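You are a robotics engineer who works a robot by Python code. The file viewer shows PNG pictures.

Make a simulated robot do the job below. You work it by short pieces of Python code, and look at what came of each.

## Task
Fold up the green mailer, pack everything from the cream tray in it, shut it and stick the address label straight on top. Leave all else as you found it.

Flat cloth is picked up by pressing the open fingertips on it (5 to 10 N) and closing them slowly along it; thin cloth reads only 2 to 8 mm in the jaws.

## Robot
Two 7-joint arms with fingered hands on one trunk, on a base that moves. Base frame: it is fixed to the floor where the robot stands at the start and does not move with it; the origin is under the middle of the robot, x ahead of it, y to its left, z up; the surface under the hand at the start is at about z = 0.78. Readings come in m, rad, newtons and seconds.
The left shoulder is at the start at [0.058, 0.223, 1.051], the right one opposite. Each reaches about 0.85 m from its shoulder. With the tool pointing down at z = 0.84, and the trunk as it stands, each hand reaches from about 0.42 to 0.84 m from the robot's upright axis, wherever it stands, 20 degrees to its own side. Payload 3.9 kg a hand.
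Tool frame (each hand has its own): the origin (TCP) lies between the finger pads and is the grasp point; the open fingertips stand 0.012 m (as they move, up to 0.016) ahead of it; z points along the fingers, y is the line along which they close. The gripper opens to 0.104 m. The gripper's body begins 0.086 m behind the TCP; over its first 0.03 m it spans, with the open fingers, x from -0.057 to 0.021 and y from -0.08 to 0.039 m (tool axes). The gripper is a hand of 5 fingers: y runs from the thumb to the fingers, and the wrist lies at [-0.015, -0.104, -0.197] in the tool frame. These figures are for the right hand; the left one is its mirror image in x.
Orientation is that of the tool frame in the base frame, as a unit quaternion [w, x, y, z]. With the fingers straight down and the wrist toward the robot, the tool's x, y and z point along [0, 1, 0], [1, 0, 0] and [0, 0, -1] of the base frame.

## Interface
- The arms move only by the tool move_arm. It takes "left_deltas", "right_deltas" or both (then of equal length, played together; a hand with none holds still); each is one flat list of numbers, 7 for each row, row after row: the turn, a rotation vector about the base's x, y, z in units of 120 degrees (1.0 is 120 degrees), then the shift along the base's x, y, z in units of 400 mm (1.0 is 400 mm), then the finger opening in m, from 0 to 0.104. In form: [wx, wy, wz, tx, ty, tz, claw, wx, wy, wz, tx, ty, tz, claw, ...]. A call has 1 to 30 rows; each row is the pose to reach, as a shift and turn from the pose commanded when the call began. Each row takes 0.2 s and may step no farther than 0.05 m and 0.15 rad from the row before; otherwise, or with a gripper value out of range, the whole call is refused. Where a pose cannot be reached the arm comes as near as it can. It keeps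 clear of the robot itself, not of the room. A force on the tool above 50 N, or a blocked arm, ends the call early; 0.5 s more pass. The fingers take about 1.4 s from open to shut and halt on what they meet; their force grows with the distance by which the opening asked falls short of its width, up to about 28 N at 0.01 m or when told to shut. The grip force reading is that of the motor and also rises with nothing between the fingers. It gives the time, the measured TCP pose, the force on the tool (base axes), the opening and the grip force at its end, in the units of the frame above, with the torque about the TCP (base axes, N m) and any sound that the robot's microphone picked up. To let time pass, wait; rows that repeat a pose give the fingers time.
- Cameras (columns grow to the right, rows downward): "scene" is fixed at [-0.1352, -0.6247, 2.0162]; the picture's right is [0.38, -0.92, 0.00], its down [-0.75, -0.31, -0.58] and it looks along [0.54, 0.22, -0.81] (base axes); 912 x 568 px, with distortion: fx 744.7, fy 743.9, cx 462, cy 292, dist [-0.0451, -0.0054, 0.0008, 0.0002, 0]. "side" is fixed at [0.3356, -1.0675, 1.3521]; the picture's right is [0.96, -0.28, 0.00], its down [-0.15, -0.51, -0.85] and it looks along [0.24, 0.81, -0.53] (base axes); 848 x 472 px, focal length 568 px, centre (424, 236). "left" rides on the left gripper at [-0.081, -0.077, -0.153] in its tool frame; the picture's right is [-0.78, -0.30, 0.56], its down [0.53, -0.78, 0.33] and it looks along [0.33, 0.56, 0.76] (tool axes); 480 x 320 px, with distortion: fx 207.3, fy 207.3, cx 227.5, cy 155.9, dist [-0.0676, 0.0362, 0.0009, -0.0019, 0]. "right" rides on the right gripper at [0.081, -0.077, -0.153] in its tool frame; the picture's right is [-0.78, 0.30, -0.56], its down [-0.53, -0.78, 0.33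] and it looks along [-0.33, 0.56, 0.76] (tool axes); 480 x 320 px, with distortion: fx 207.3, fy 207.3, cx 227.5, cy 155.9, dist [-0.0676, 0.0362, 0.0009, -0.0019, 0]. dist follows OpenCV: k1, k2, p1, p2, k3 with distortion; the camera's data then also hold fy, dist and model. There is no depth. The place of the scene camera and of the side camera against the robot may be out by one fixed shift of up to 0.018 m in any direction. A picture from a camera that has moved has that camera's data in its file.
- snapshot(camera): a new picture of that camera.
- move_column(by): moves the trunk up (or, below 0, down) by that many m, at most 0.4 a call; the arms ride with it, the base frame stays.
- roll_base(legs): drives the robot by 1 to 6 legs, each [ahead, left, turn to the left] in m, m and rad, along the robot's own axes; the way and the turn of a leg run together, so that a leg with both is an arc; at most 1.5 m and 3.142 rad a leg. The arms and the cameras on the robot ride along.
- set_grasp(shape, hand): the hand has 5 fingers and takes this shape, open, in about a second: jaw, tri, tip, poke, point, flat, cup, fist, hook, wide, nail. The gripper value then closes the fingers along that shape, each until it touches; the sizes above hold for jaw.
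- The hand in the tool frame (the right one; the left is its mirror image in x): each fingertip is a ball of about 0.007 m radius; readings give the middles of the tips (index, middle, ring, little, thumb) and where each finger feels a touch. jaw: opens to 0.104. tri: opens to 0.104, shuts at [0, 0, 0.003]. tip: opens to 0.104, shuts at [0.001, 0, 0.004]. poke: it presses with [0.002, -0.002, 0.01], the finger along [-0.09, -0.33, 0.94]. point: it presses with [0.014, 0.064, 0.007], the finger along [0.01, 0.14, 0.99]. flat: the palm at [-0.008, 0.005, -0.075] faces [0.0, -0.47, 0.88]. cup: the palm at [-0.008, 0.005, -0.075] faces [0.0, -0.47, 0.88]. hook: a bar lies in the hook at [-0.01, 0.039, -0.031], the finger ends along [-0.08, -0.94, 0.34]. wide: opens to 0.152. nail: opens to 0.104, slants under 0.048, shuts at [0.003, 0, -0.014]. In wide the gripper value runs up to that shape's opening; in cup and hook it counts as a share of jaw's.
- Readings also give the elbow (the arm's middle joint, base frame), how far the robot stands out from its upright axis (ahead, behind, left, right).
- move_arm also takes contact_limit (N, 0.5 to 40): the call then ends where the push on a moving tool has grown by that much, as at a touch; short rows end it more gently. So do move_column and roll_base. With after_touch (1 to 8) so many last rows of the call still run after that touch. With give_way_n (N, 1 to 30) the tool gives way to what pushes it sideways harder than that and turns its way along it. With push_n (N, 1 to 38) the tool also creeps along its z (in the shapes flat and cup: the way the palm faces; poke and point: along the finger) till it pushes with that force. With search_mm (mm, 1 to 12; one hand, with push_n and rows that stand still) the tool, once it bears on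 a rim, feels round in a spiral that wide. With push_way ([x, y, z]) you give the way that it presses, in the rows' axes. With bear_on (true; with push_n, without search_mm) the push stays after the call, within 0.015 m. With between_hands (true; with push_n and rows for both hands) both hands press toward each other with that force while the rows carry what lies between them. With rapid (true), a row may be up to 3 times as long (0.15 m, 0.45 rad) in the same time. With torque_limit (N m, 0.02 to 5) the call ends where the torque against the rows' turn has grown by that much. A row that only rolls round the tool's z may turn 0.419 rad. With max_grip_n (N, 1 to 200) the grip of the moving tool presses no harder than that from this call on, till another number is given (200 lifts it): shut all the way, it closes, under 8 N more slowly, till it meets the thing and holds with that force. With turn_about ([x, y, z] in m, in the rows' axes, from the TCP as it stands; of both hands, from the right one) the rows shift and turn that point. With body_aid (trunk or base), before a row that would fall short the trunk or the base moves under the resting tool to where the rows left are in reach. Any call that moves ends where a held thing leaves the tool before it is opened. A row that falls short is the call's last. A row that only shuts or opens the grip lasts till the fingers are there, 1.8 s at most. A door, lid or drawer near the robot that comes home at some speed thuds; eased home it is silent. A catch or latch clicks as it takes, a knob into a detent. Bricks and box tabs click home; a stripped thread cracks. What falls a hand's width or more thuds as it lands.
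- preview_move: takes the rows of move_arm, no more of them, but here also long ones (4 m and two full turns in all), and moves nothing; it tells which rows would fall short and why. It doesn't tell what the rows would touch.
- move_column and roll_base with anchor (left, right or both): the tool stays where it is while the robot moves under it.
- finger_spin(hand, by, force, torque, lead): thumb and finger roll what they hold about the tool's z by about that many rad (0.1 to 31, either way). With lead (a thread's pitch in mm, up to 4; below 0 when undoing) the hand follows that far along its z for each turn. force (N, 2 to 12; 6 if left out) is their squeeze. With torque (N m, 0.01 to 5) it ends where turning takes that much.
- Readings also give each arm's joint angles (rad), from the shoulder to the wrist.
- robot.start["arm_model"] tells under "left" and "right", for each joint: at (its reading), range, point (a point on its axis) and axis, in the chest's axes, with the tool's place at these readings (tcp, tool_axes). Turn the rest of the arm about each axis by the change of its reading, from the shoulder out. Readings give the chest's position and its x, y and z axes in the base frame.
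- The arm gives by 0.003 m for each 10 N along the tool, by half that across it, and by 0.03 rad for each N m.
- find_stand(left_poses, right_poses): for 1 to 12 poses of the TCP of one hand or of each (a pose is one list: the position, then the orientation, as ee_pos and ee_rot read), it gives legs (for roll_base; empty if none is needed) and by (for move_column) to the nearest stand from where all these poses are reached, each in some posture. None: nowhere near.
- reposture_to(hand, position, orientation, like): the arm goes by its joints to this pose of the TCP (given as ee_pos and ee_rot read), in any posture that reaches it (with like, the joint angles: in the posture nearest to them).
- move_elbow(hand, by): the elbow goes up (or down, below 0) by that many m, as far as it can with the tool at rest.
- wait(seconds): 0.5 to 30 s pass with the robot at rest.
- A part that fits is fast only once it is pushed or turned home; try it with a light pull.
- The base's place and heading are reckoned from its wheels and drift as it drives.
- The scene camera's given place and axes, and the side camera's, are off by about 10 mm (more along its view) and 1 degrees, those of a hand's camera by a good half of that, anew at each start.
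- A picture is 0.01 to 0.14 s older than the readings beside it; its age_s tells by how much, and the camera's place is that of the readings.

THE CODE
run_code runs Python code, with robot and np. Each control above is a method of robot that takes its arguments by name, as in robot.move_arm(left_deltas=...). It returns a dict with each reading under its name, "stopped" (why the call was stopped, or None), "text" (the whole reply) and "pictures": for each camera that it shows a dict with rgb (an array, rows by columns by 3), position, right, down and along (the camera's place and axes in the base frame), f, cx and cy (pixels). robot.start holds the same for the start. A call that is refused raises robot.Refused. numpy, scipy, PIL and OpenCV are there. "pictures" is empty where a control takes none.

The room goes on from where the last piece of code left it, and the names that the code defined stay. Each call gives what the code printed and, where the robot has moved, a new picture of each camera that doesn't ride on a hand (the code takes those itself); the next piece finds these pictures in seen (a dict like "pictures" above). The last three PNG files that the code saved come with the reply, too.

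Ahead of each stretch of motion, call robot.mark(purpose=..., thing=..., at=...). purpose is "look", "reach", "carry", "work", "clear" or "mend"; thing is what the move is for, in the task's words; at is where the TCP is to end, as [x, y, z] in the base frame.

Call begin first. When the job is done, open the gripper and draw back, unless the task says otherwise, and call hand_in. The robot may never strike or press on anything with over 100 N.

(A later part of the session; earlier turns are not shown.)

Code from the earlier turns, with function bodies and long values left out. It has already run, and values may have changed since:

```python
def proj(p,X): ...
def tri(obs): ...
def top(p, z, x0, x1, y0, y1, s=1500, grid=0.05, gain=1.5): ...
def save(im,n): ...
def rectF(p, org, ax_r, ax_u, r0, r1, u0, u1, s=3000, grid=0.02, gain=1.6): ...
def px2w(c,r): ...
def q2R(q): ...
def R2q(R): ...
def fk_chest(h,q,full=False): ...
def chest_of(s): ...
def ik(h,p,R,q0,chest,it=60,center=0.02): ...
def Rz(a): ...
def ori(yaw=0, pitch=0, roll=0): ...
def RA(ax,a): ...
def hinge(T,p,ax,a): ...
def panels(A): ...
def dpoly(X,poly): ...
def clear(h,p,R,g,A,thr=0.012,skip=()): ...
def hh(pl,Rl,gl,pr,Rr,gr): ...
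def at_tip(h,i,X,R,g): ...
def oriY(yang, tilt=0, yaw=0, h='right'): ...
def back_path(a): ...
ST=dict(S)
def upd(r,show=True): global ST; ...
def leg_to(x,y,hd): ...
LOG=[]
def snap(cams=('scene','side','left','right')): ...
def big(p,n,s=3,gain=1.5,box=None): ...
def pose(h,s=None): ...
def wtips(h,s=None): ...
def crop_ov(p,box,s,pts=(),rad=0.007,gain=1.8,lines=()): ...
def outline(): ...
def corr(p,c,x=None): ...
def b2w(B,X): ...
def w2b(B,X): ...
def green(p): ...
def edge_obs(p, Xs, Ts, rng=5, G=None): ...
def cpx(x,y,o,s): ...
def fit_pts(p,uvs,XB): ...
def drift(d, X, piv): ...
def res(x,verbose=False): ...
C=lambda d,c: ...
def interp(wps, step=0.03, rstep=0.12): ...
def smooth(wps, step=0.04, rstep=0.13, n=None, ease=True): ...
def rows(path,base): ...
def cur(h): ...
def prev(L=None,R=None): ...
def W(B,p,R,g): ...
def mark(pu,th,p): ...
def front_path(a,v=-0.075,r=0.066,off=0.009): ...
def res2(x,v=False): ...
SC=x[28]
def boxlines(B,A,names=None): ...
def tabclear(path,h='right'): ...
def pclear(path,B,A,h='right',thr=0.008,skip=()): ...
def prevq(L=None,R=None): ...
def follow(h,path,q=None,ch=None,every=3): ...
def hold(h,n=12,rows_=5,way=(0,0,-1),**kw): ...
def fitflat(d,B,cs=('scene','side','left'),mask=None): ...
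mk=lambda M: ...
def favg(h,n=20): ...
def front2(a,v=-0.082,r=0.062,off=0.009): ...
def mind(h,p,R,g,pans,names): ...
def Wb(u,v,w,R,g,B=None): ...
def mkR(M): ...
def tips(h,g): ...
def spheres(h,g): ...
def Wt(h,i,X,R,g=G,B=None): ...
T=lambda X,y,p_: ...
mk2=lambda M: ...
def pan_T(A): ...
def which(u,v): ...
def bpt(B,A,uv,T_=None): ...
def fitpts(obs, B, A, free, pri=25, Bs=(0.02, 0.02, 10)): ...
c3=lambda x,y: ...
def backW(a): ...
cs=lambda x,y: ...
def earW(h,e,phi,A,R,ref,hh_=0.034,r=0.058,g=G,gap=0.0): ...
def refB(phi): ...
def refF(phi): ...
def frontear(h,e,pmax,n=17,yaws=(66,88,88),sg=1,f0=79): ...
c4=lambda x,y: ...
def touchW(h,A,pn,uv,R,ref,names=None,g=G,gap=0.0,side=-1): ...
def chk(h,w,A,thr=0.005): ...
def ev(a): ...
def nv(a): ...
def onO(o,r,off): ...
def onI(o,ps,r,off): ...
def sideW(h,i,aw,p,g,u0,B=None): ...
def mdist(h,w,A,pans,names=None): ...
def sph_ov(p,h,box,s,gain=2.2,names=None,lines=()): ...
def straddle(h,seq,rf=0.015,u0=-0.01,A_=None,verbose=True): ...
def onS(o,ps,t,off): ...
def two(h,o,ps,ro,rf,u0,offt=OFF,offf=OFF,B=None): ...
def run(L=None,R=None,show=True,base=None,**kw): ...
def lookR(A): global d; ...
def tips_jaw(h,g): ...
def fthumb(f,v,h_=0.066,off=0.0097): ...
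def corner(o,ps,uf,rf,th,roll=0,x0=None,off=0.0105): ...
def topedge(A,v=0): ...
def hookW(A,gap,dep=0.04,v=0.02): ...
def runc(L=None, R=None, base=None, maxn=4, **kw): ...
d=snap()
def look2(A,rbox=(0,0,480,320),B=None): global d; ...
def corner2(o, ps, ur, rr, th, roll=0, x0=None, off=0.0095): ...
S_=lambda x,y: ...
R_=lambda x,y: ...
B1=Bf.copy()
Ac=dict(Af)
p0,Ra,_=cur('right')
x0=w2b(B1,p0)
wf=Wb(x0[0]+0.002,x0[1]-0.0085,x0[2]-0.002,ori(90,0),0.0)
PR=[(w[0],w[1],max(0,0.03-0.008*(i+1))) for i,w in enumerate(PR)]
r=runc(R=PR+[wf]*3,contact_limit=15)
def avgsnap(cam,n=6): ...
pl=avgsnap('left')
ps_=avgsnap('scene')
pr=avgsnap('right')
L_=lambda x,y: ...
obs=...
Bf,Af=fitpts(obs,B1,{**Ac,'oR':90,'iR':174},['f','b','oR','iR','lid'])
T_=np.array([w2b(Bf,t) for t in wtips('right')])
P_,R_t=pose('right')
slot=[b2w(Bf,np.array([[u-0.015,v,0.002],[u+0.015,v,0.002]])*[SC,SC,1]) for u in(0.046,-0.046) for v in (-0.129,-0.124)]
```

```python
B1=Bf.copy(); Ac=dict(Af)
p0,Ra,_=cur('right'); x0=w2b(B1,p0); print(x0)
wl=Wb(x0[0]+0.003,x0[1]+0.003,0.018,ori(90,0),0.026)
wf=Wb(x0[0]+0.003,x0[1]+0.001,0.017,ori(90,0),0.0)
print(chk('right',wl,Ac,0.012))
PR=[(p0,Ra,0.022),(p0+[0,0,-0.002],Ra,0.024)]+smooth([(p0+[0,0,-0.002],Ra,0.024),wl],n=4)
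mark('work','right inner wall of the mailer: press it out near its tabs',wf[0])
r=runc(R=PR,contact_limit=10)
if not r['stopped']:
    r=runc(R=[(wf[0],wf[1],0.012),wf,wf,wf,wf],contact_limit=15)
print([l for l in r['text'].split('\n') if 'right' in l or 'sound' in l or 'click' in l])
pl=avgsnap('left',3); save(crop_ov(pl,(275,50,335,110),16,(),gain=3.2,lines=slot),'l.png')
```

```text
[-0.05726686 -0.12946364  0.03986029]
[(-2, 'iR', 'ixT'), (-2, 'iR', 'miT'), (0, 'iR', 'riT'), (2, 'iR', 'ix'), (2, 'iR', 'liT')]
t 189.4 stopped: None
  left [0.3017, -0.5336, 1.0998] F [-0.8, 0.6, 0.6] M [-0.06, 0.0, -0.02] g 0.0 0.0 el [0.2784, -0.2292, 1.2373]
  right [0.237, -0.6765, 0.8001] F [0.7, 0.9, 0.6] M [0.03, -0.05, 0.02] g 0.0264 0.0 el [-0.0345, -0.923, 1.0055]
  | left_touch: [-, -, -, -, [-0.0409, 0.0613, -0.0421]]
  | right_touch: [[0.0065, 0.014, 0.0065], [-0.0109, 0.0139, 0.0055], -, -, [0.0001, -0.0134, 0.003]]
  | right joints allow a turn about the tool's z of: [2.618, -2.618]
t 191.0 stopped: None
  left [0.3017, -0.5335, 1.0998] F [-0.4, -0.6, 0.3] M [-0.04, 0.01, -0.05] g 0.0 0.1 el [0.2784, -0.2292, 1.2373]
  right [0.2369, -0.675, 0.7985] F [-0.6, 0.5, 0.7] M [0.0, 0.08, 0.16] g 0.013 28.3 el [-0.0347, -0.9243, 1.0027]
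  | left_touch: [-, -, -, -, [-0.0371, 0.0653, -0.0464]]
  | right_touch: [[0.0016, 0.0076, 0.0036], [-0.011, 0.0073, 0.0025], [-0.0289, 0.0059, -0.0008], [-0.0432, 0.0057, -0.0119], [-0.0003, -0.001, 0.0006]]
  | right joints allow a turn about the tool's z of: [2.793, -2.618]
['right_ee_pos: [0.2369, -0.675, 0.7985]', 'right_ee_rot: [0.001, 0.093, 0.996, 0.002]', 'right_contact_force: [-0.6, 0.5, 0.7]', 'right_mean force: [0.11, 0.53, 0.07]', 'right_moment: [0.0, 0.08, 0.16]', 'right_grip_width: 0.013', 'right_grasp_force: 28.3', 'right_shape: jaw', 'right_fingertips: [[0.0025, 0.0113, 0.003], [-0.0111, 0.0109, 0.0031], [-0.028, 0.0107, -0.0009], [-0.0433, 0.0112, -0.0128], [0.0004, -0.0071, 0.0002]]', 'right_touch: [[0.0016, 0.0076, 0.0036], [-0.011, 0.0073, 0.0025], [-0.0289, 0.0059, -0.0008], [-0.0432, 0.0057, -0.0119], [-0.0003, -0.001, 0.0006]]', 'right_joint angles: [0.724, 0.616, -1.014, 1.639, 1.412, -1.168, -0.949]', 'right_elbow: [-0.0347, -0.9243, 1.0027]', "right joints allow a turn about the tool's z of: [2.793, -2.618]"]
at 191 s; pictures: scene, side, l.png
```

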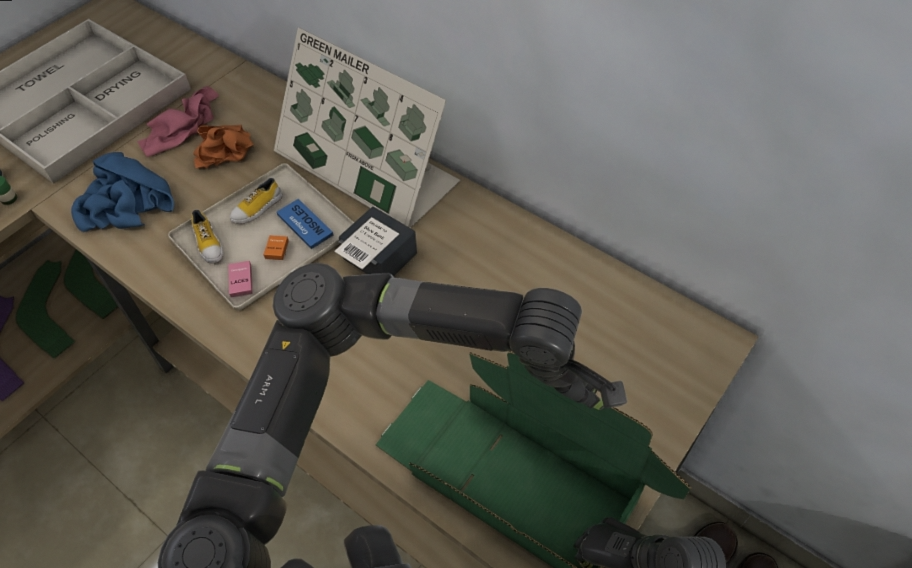

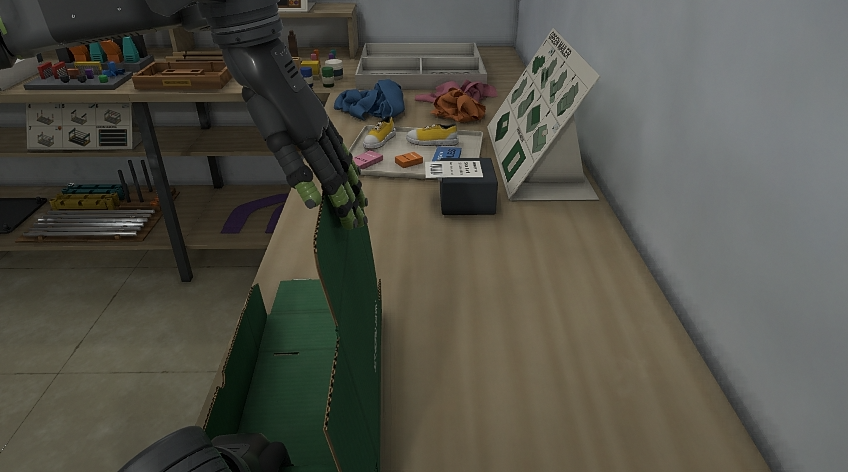

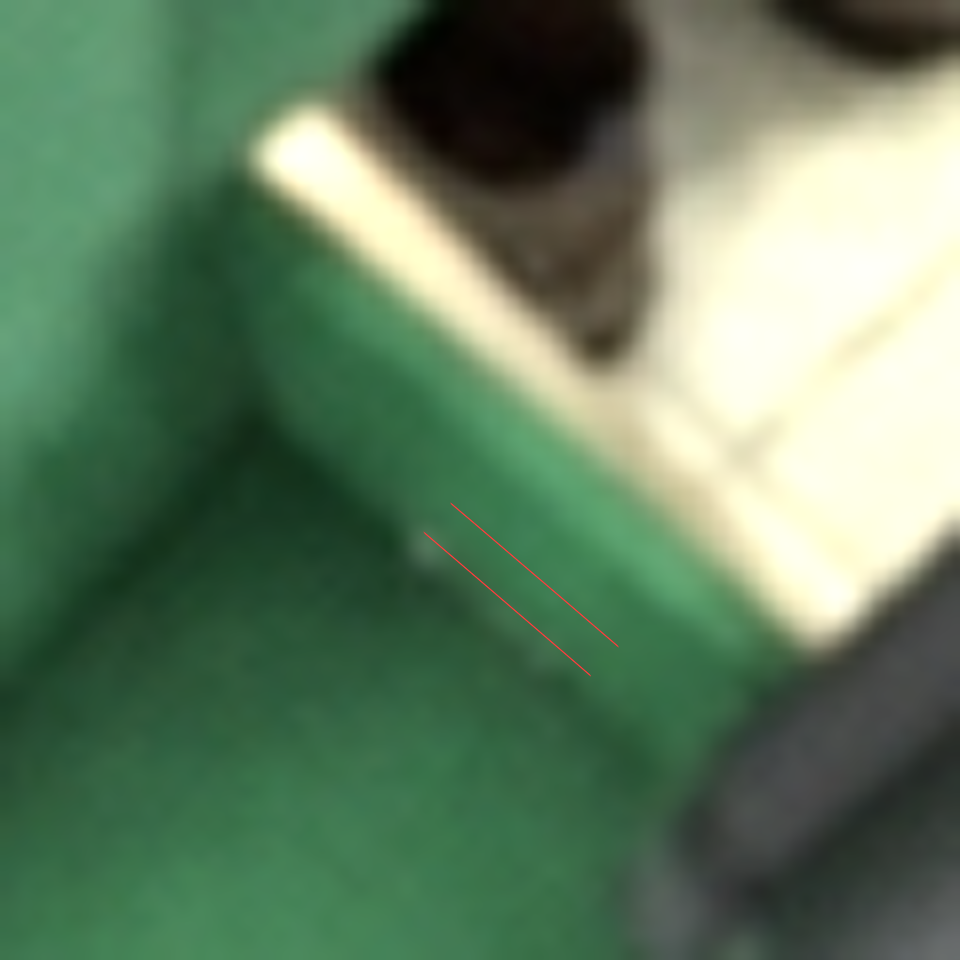

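```python
print([l for l in r['text'].split('\n') if not l.startswith(('left','right'))]); print([k for k in r.keys()])
d=snap()
pl=avgsnap('left',4); ps_=avgsnap('scene',4); pr=avgsnap('right',4)
save(crop_ov(ps_,(360,340,720,568),3.5,(),gain=2.3,lines=boxlines(B1,{**Ac,'iR':180,'oR':90})),'s.png')
save(crop_ov(pr,(160,90,300,230),7,(),gain=3.0),'r.png')
save(crop_ov(C(d,'side'),(140,150,460,472),3,(),gain=2,lines=boxlines(B1,{**Ac,'iR':180,'oR':90})),'d.png')
```

```text
['time: 191.0', 'trunk travel left (down, up): [-0.324, 0.067]', 'robot x, y, heading: [-0.1251, -0.4846, -0.272]', 'stands out: [0.533, 0.352, 0.423, 0.478]', 'chest position: [-0.1436, -0.4771, 1.2092]', 'chest axes: [[0.9612, -0.2752, -0.0194], [0.2753, 0.9614, 0.0003], [0.0186, -0.0056, 0.9998]]']
['stopped', 'text', 'time', 'left_ee_pos', 'left_ee_rot', 'left_contact_force', 'left_mean force', 'left_moment', 'left_grip_width', 'left_grasp_force', 'left_shape', 'left_fingertips', 'left_touch', 'left_joint angles', 'left_elbow', 'right_ee_pos', 'right_ee_rot', 'right_contact_force', 'right_mean force', 'right_moment', 'right_grip_width', 'right_grasp_force', 'right_shape', 'right_fingertips', 'right_touch', 'right_joint angles', 'right_elbow', "right joints allow a turn about the tool's z of", 'trunk travel left (down, up)', 'robot x, y, heading', 'stands out', 'chest position', 'chest axes', 'pictures']
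at 191 s; pictures: s.png, r.png, d.png
```

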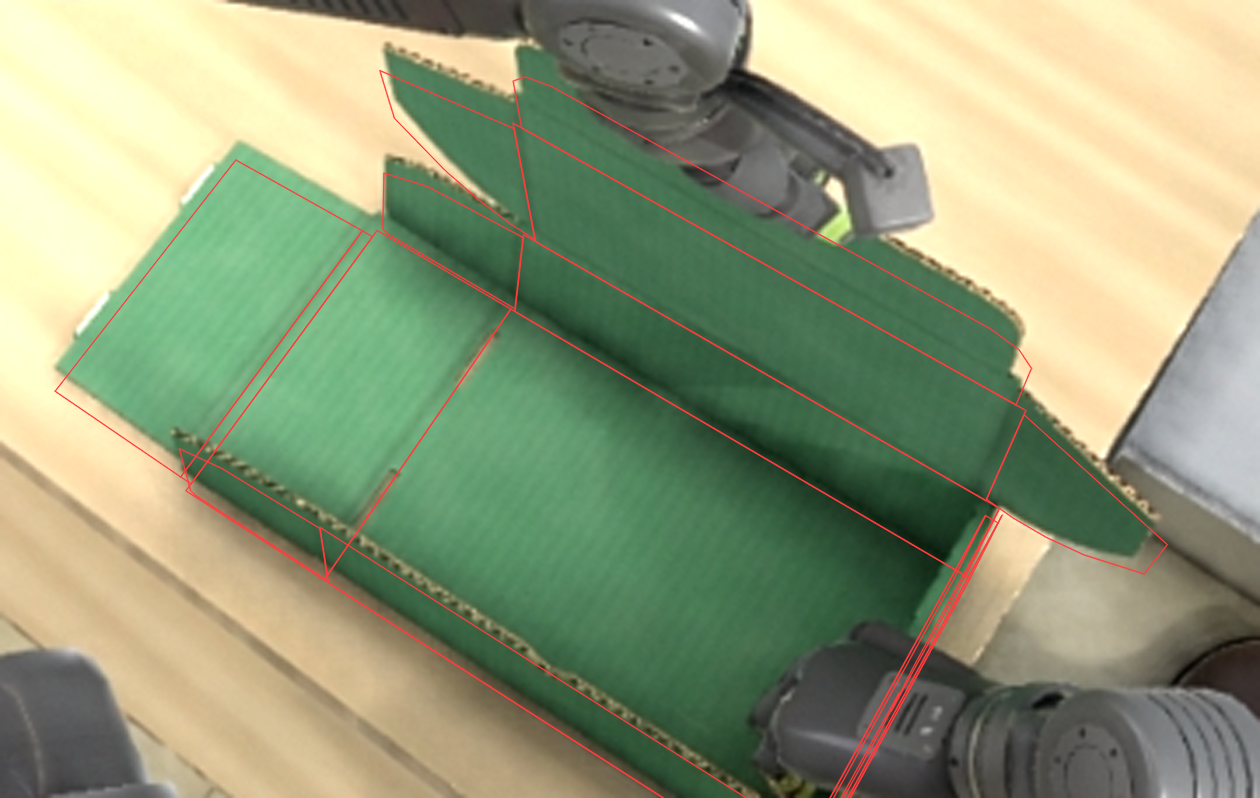

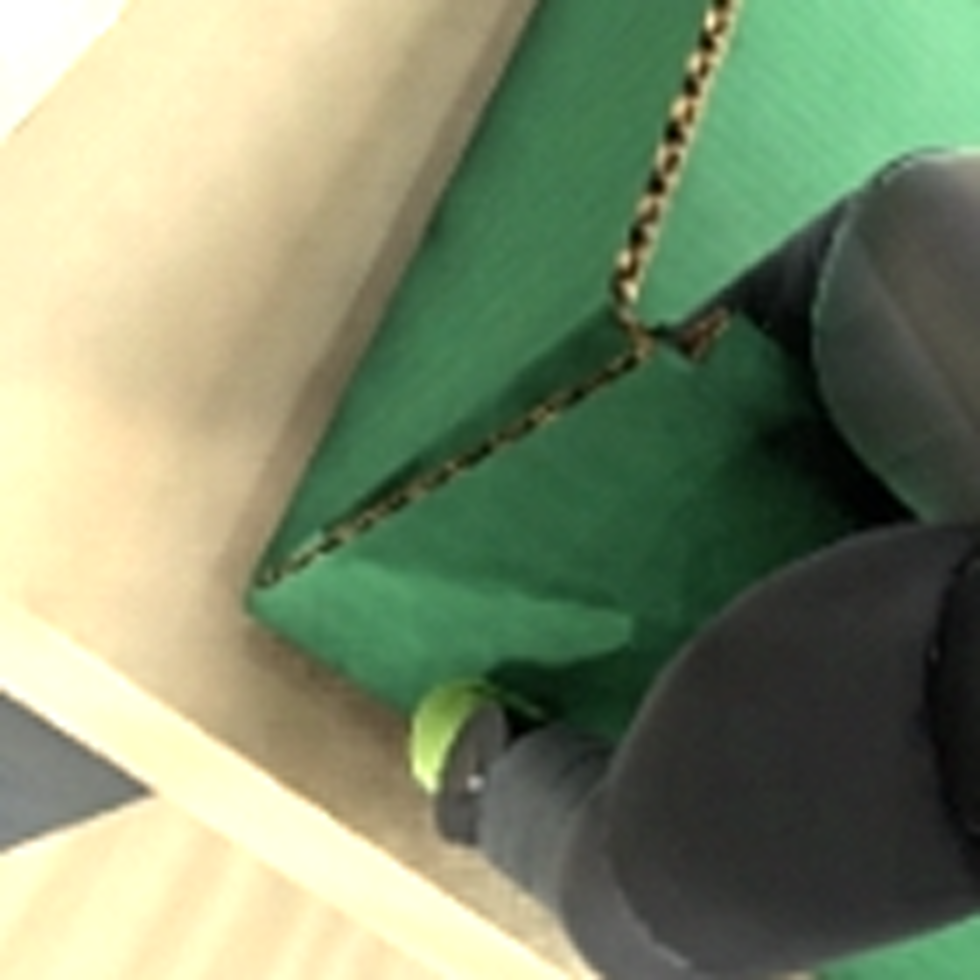

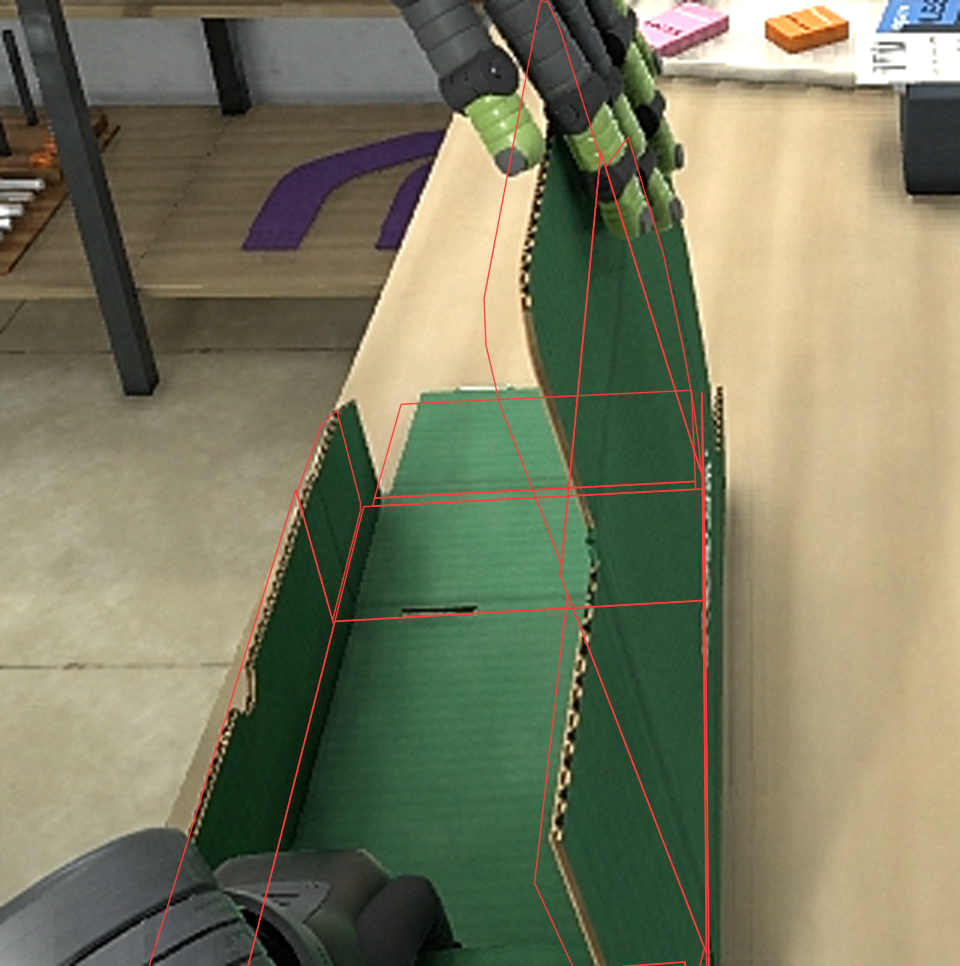

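```python
c=cur('right'); mark('work','right inner wall of the mailer: press its top down till the tabs click',c[0]-[0,0,0.003])
r=run(R=[(c[0],c[1],0.0)]*5,push_n=24,push_way=[0,0,-1])
print([l for l in r['text'].split('\n') if not l.startswith(('left','chest','trunk','robot','stands'))])
pl=avgsnap('left',3); save(crop_ov(pl,(275,50,335,110),16,(),gain=3.2,lines=slot),'l.png')
```

```text
t 192.3 stopped: None
  left [0.3011, -0.5344, 1.0987] F [0.3, -0.9, -0.4] M [-0.03, -0.01, 0.02] g 0.0 0.1 el [0.2784, -0.2292, 1.2373]
  right [0.2392, -0.6755, 0.7937] F [-4.5, -4.1, 23.5] M [0.04, -0.05, 0.14] g 0.0119 26.8 el [-0.0368, -0.924, 1.0037]
  | right_touch: [[0.0082, 0.0063, 0.0024], [-0.0106, 0.0056, 0.0017], [-0.0275, 0.0054, -0.0007], [-0.0424, 0.0053, -0.0117], [0.0017, -0.0027, -0.0001]]
  | right joints allow a turn about the tool's z of: [2.793, -2.618]
['time: 192.3', 'right_ee_pos: [0.2392, -0.6755, 0.7937]', 'right_ee_rot: [0.008, 0.095, 0.995, 0.006]', 'right_contact_force: [-4.5, -4.1, 23.5]', 'right_mean force: [-2.26, -2.26, 14.46]', 'right_moment: [0.04, -0.05, 0.14]', 'right_grip_width: 0.0119', 'right_grasp_force: 26.8', 'right_shape: jaw', 'right_fingertips: [[0.0076, 0.0097, 0.0032], [-0.0114, 0.0099, 0.0026], [-0.0281, 0.0099, -0.0013], [-0.043, 0.011, -0.0121], [0.0012, -0.009, -0.0001]]', 'right_touch: [[0.0082, 0.0063, 0.0024], [-0.0106, 0.0056, 0.0017], [-0.0275, 0.0054, -0.0007], [-0.0424, 0.0053, -0.0117], [0.0017, -0.0027, -0.0001]]', 'right_joint angles: [0.716, 0.609, -1.011, 1.62, 1.412, -1.148, -0.972]', 'right_elbow: [-0.0368, -0.924, 1.0037]', "right joints allow a turn about the tool's z of: [2.793, -2.618]"]
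at 192 s; pictures: scene, side, l.png
```

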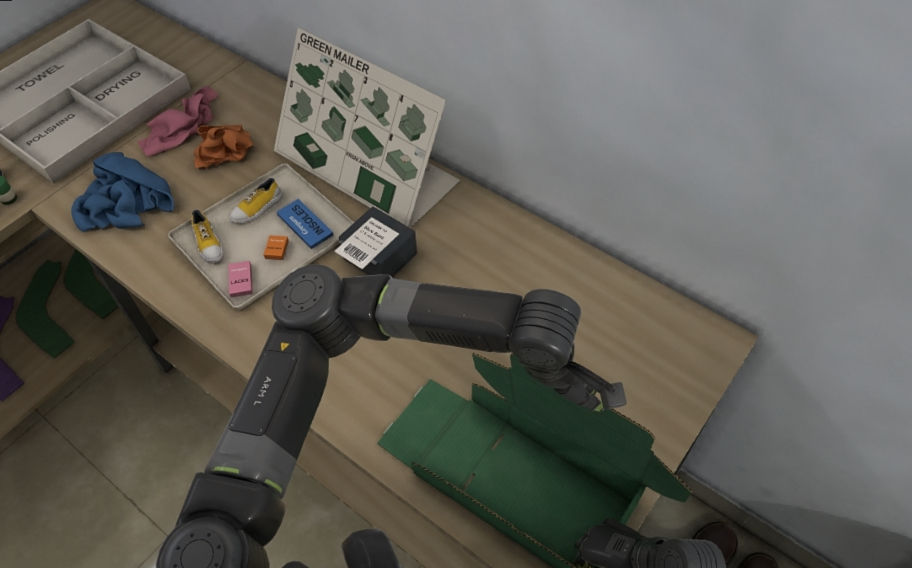

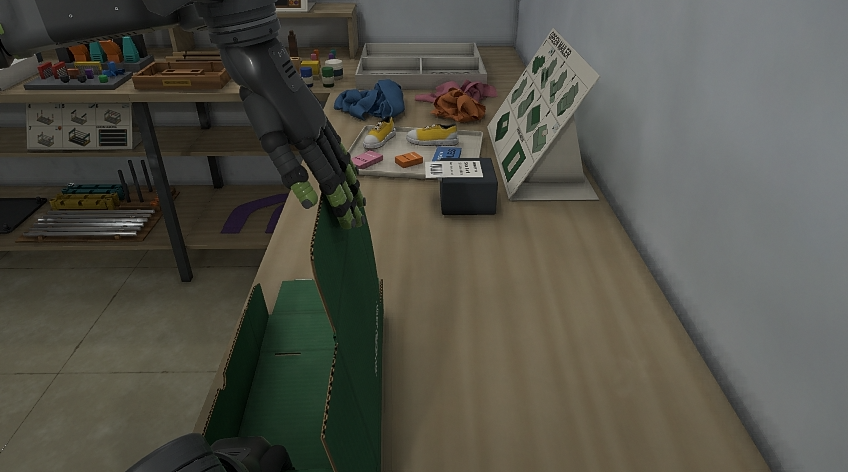

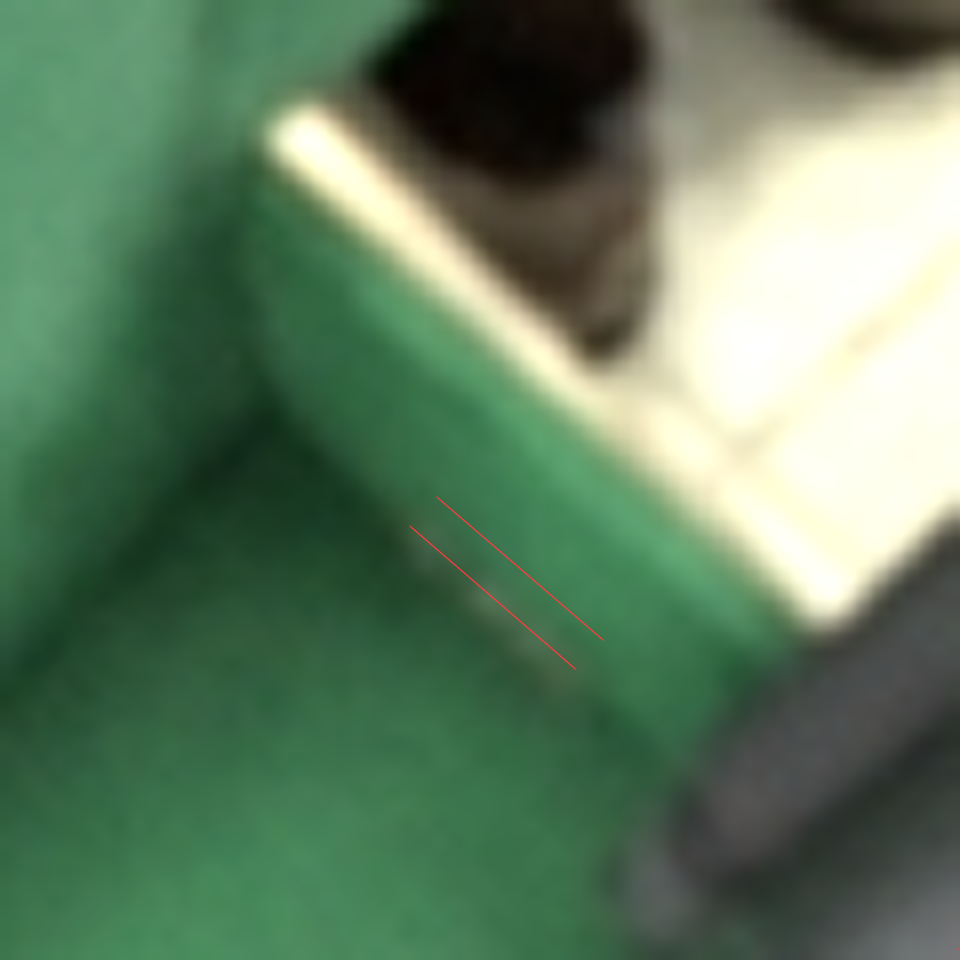

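```python
print(list(ST.keys()))
pr=avgsnap('right',6); ps_=avgsnap('scene',6)
save(crop_ov(pr,(225,115,290,165),16,(),gain=3.3),'r.png')
save(crop_ov(ps_,(590,470,670,540),13,(),gain=2.6),'s.png')
```

```text
['stopped', 'text', 'time', 'left_ee_pos', 'left_ee_rot', 'left_contact_force', 'left_moment', 'left_grip_width', 'left_grasp_force', 'left_shape', 'left_fingertips', 'left_joint angles', 'left_elbow', 'right_ee_pos', 'right_ee_rot', 'right_contact_force', 'right_moment', 'right_grip_width', 'right_grasp_force', 'right_shape', 'right_fingertips', 'right_joint angles', 'right_elbow', 'trunk travel left (down, up)', 'robot x, y, heading', 'stands out', 'chest position', 'chest axes', 'pictures', 'arm_model', 'taken', "left joints allow a turn about the tool's z of", "right joints allow a turn about the tool's z of", 'left_touch', 'stopped in row 7 (left hand)', 'left_still pressing with', 'left_mean force', 'right_mean force', 'right_touch', 'stopped in row 5 (right hand)', 'stopped in row 10 (right hand)', 'stopped in row 8 (right hand)', 'stopped in row 11 (right hand)', 'stopped in row 1 (right hand)']
at 192 s; pictures: r.png, s.png
```

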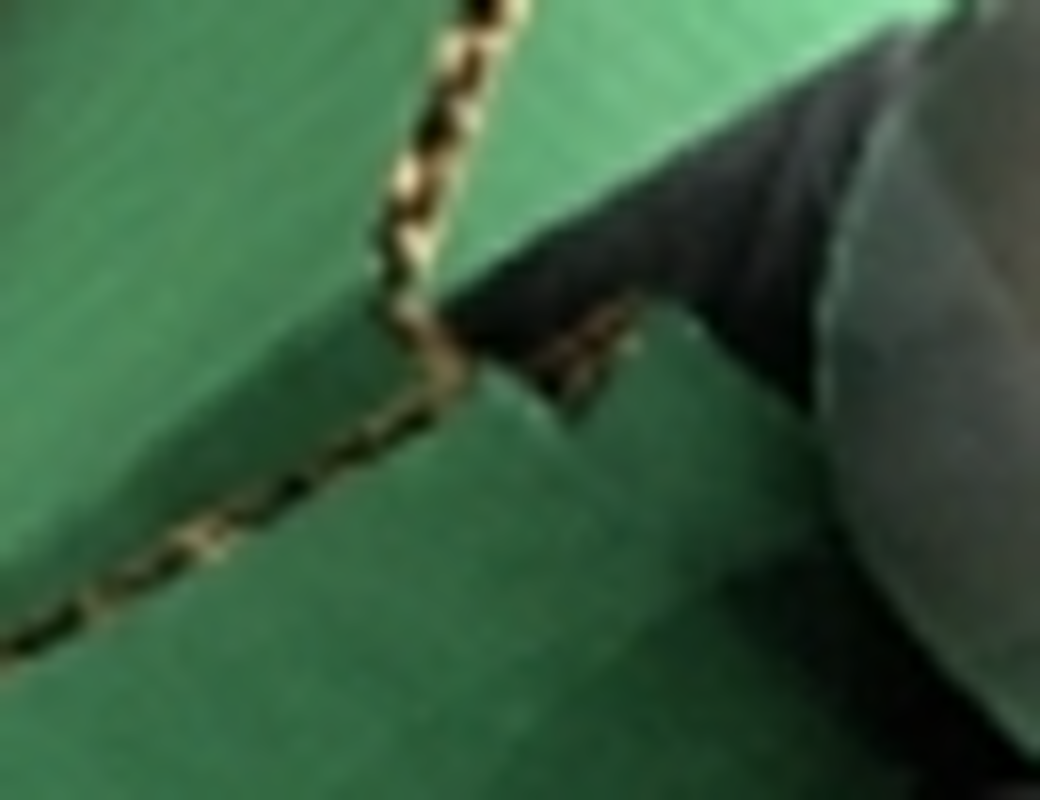

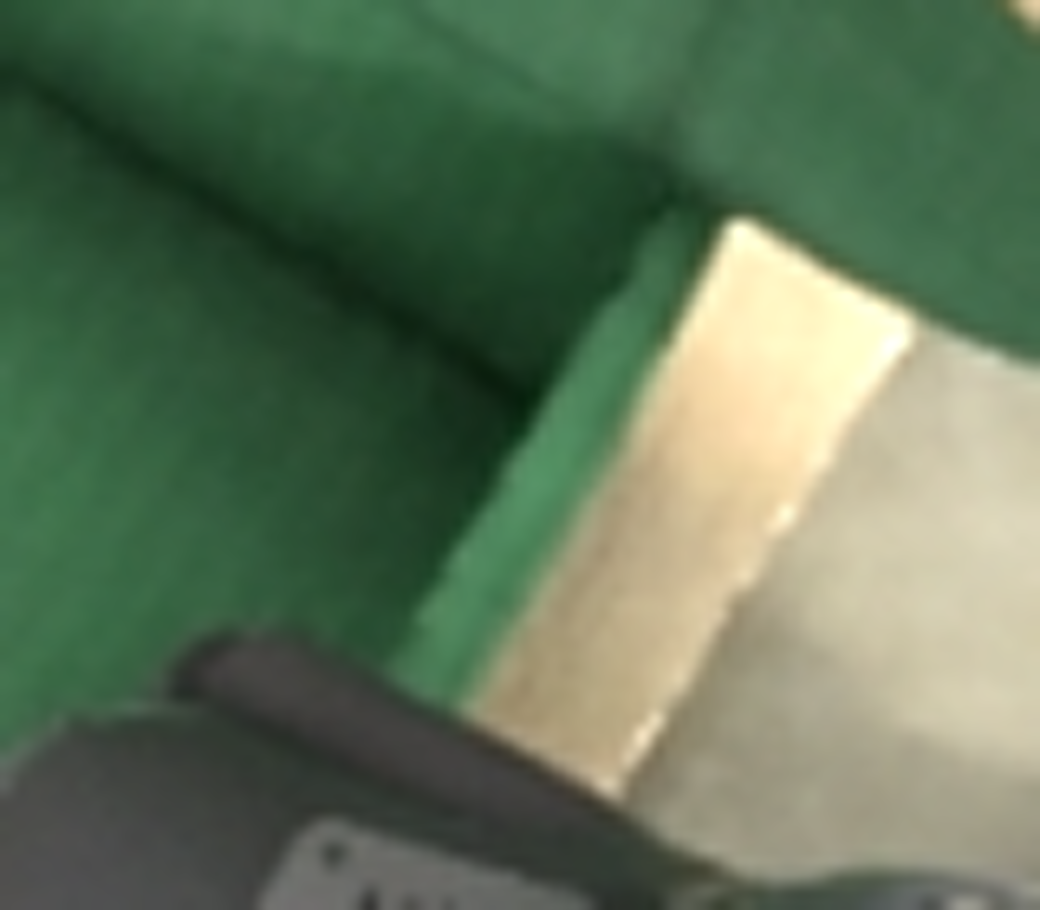

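```python
d=snap(); pd=C(d,'side')
save(crop_ov(ps_,(360,340,720,568),3.5,(),gain=2.3),'s.png')
X0=b2w(B1,np.array([-0.082+0.008,-0.132+0.004,0.087]))
for nme,dv in (('v',[0,0.001,0]),('w',[0,0,0.001]),('u',[0.001,0,0])):
    print(nme,(proj(pr,X0+Rz(B1[2])@np.array(dv))-proj(pr,X0))*16)
print((proj(pr,X0)-[225,115]+0.5)*16)
save(crop_ov(pr,(160,90,300,230),7,(),gain=3.0),'r.png')
```

```text
v [  4.64357153 -19.04826975]
w [18.40495452 -8.9035213 ]
u [17.46666812 14.18477168]
[714.34808036 565.3918954 ]
at 192 s; pictures: s.png, r.png
```

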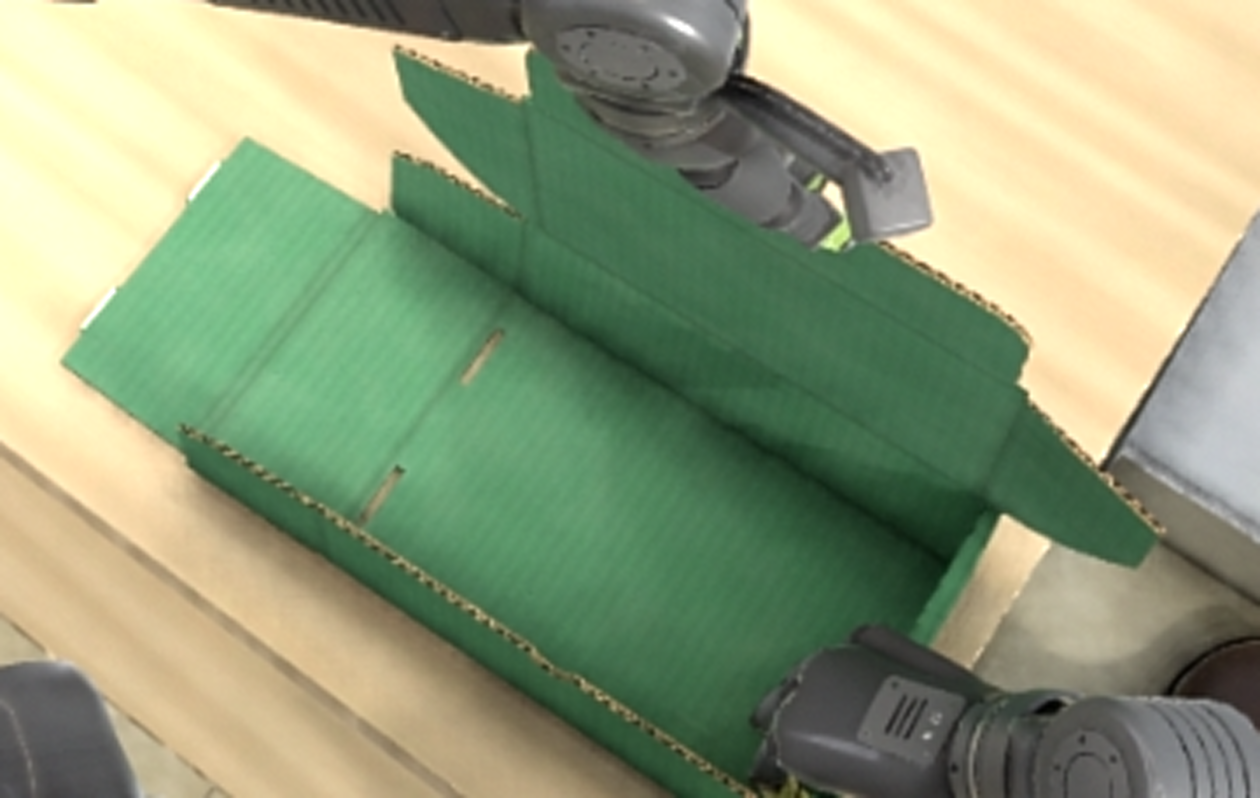

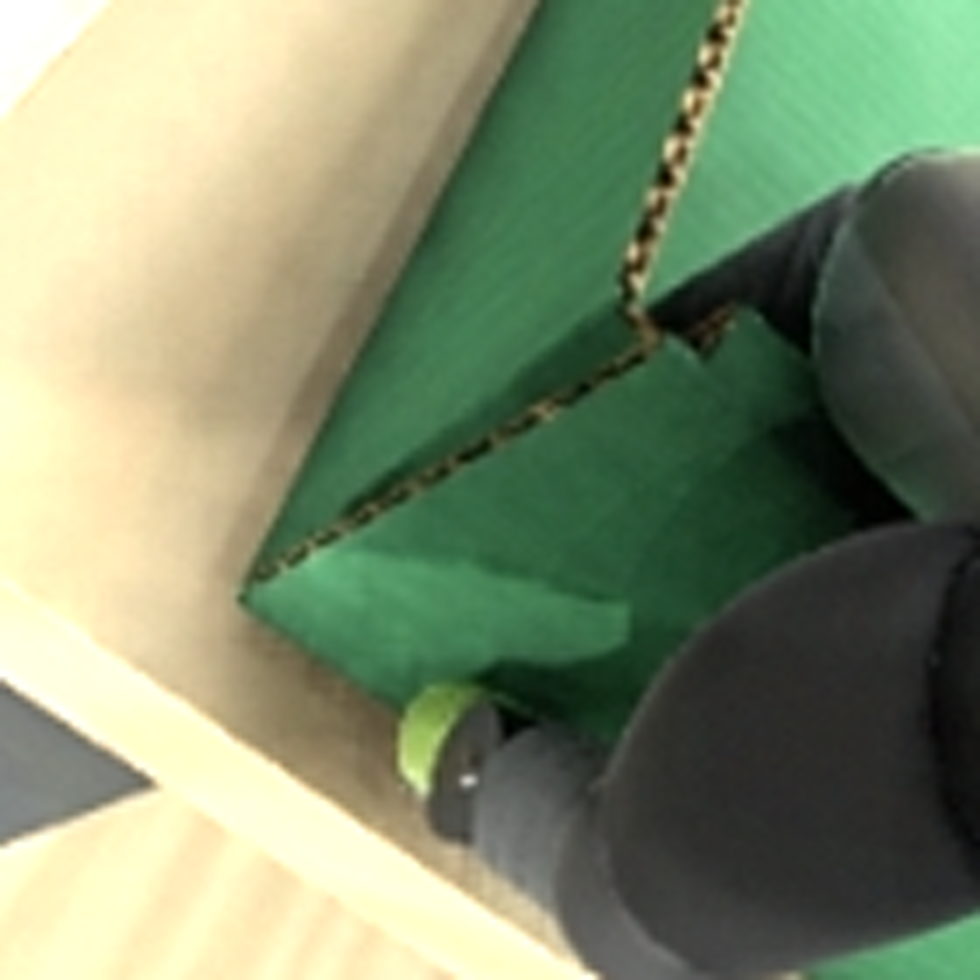

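```python
Bold=np.array([0.312,-0.563,-13.1,0.7819]); 
def rectB(p,B,u0,u1,v0,v1,w=0.0022,s=8000,grid=0.01,gain=2.5):
    Rb=Rz(B[2]); return rectF(p,b2w(B,np.array([0,0,w])),-Rb[:,1],Rb[:,0],-v1,-v0,u0,u1,s=s,grid=grid,gain=gain)
im1=rectB(C(LOG[31],'right'),Bold,-0.095,-0.015,-0.155,-0.105,s=10000)
im2=rectB(C(LOG[43],'right'),Bold,-0.0,0.08,0.105,0.155,s=10000)
save(np.hstack([im1,im2]),'a.png')
save(crop_ov(C(LOG[31],'right'),(180,80,250,140),14,(),gain=3),'b.png')
save(crop_ov(C(LOG[33],'right'),(175,100,245,150),14,(),gain=2.2),'c.png')
```

```text
at 192 s; pictures: a.png, b.png, c.png
```

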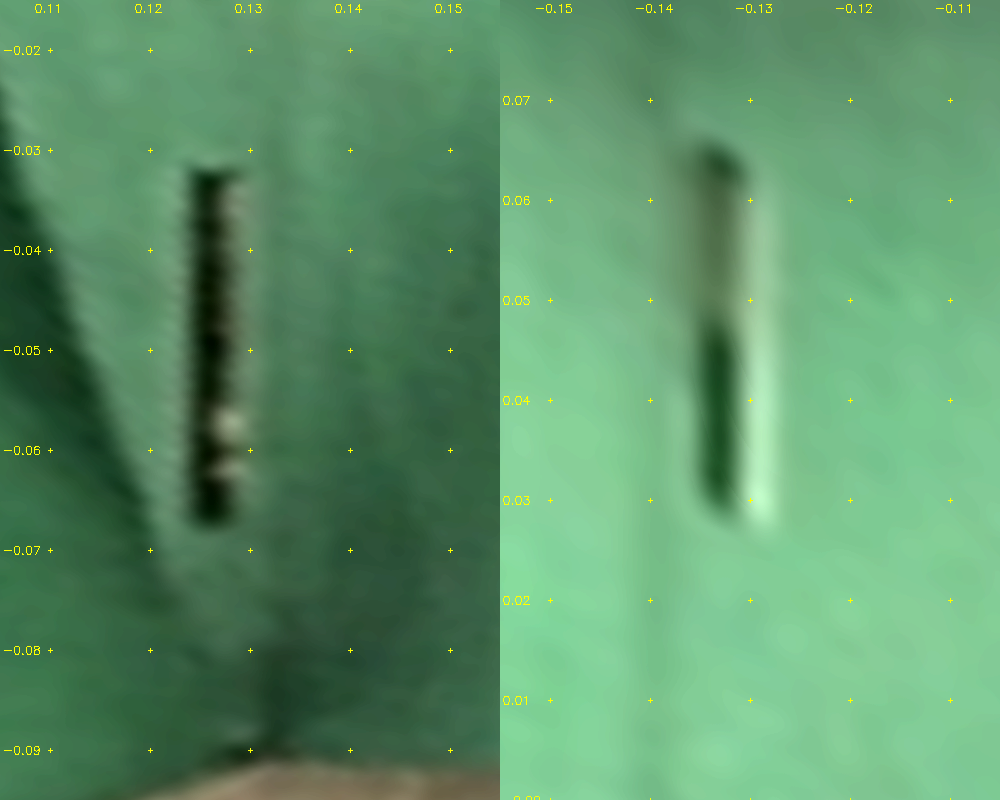

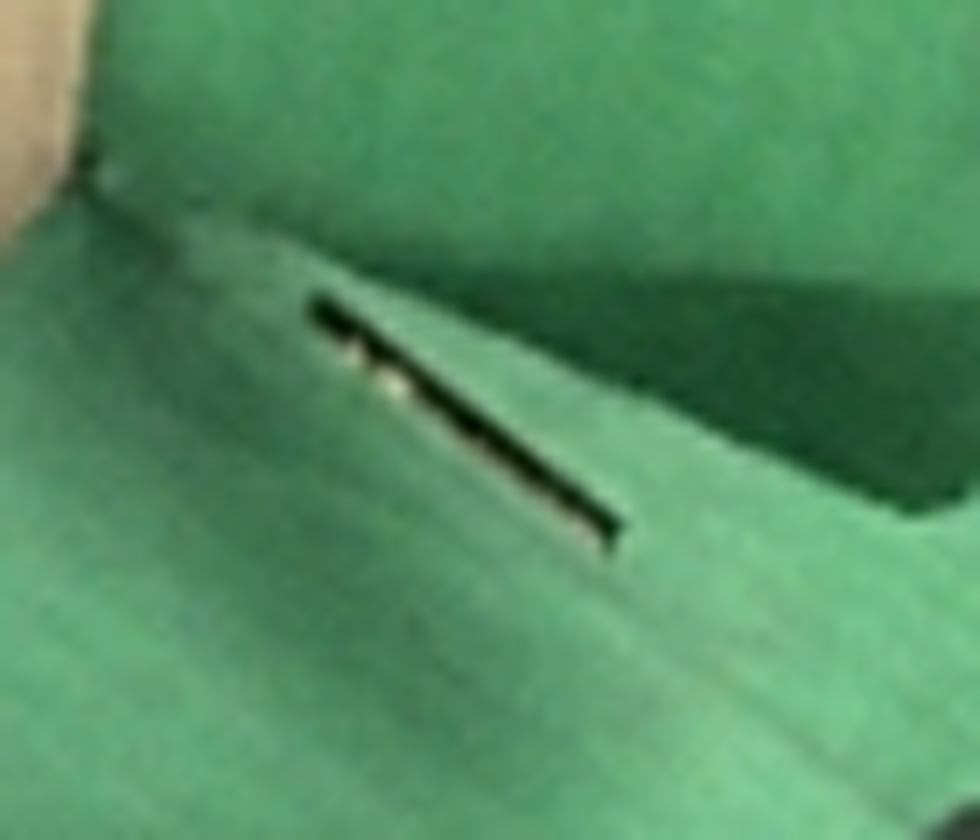

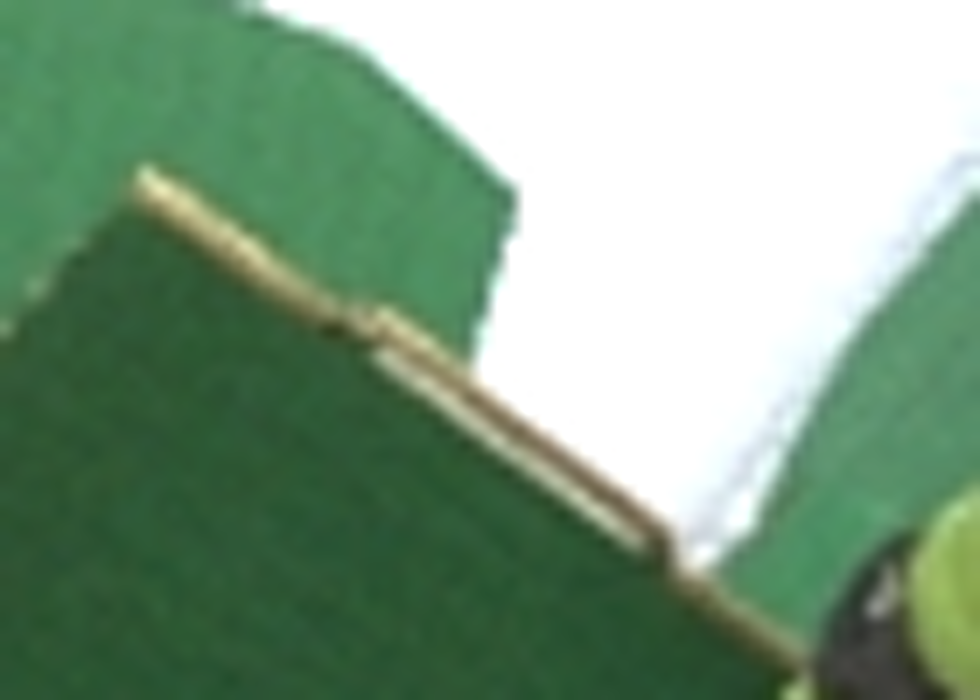

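```python
c=cur('right'); mark('work','right inner wall of the mailer: press its top down till the tabs click',c[0]-[0,0,0.002])
r=run(R=[(c[0],c[1],0.0)]*4,max_grip_n=4)
print([l for l in r['text'].split('\n') if not l.startswith(('left','chest','trunk','robot','stands'))])
pl=avgsnap('left',4); save(crop_ov(pl,(275,50,335,110),16,(),gain=3.2),'l.png')
pr=avgsnap('right',4); save(crop_ov(pr,(225,115,290,165),16,(),gain=3.3),'r.png')
```

```text
t 193.5 stopped: None
  left [0.3003, -0.533, 1.099] F [0.1, -0.7, -0.7] M [-0.01, -0.01, 0.01] g 0.0 0.0 el [0.2784, -0.2292, 1.2373]
  right [0.2385, -0.6721, 0.7923] F [-3.9, 1.2, 20.8] M [0.14, 0.1, 0.03] g 0.0142 4.7 el [-0.0373, -0.9184, 1.0026]
  | right_touch: [[0.0094, 0.0056, 0.0068], [-0.0074, 0.0069, 0.0089], -, -, [-0.0001, -0.0063, 0.0021]]
  | right joints allow a turn about the tool's z of: [2.793, -2.618]
['time: 193.5', 'right_ee_pos: [0.2385, -0.6721, 0.7923]', 'right_ee_rot: [0.003, 0.096, 0.995, 0.007]', 'right_contact_force: [-3.9, 1.2, 20.8]', 'right_mean force: [-4.84, -1.44, 21.67]', 'right_moment: [0.14, 0.1, 0.03]', 'right_grip_width: 0.0142', 'right_grasp_force: 4.7', 'right_shape: jaw', 'right_fingertips: [[0.0062, 0.0082, 0.0017], [-0.0114, 0.0099, 0.0026], [-0.0279, 0.0103, 0.0], [-0.0435, 0.0111, -0.0117], [0.0005, -0.0111, 0.0025]]', 'right_touch: [[0.0094, 0.0056, 0.0068], [-0.0074, 0.0069, 0.0089], -, -, [-0.0001, -0.0063, 0.0021]]', 'right_joint angles: [0.714, 0.606, -1.012, 1.614, 1.415, -1.148, -0.97]', 'right_elbow: [-0.0373, -0.9184, 1.0026]', "right joints allow a turn about the tool's z of: [2.793, -2.618]"]
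at 194 s; pictures: scene, side, l.png, r.png
```

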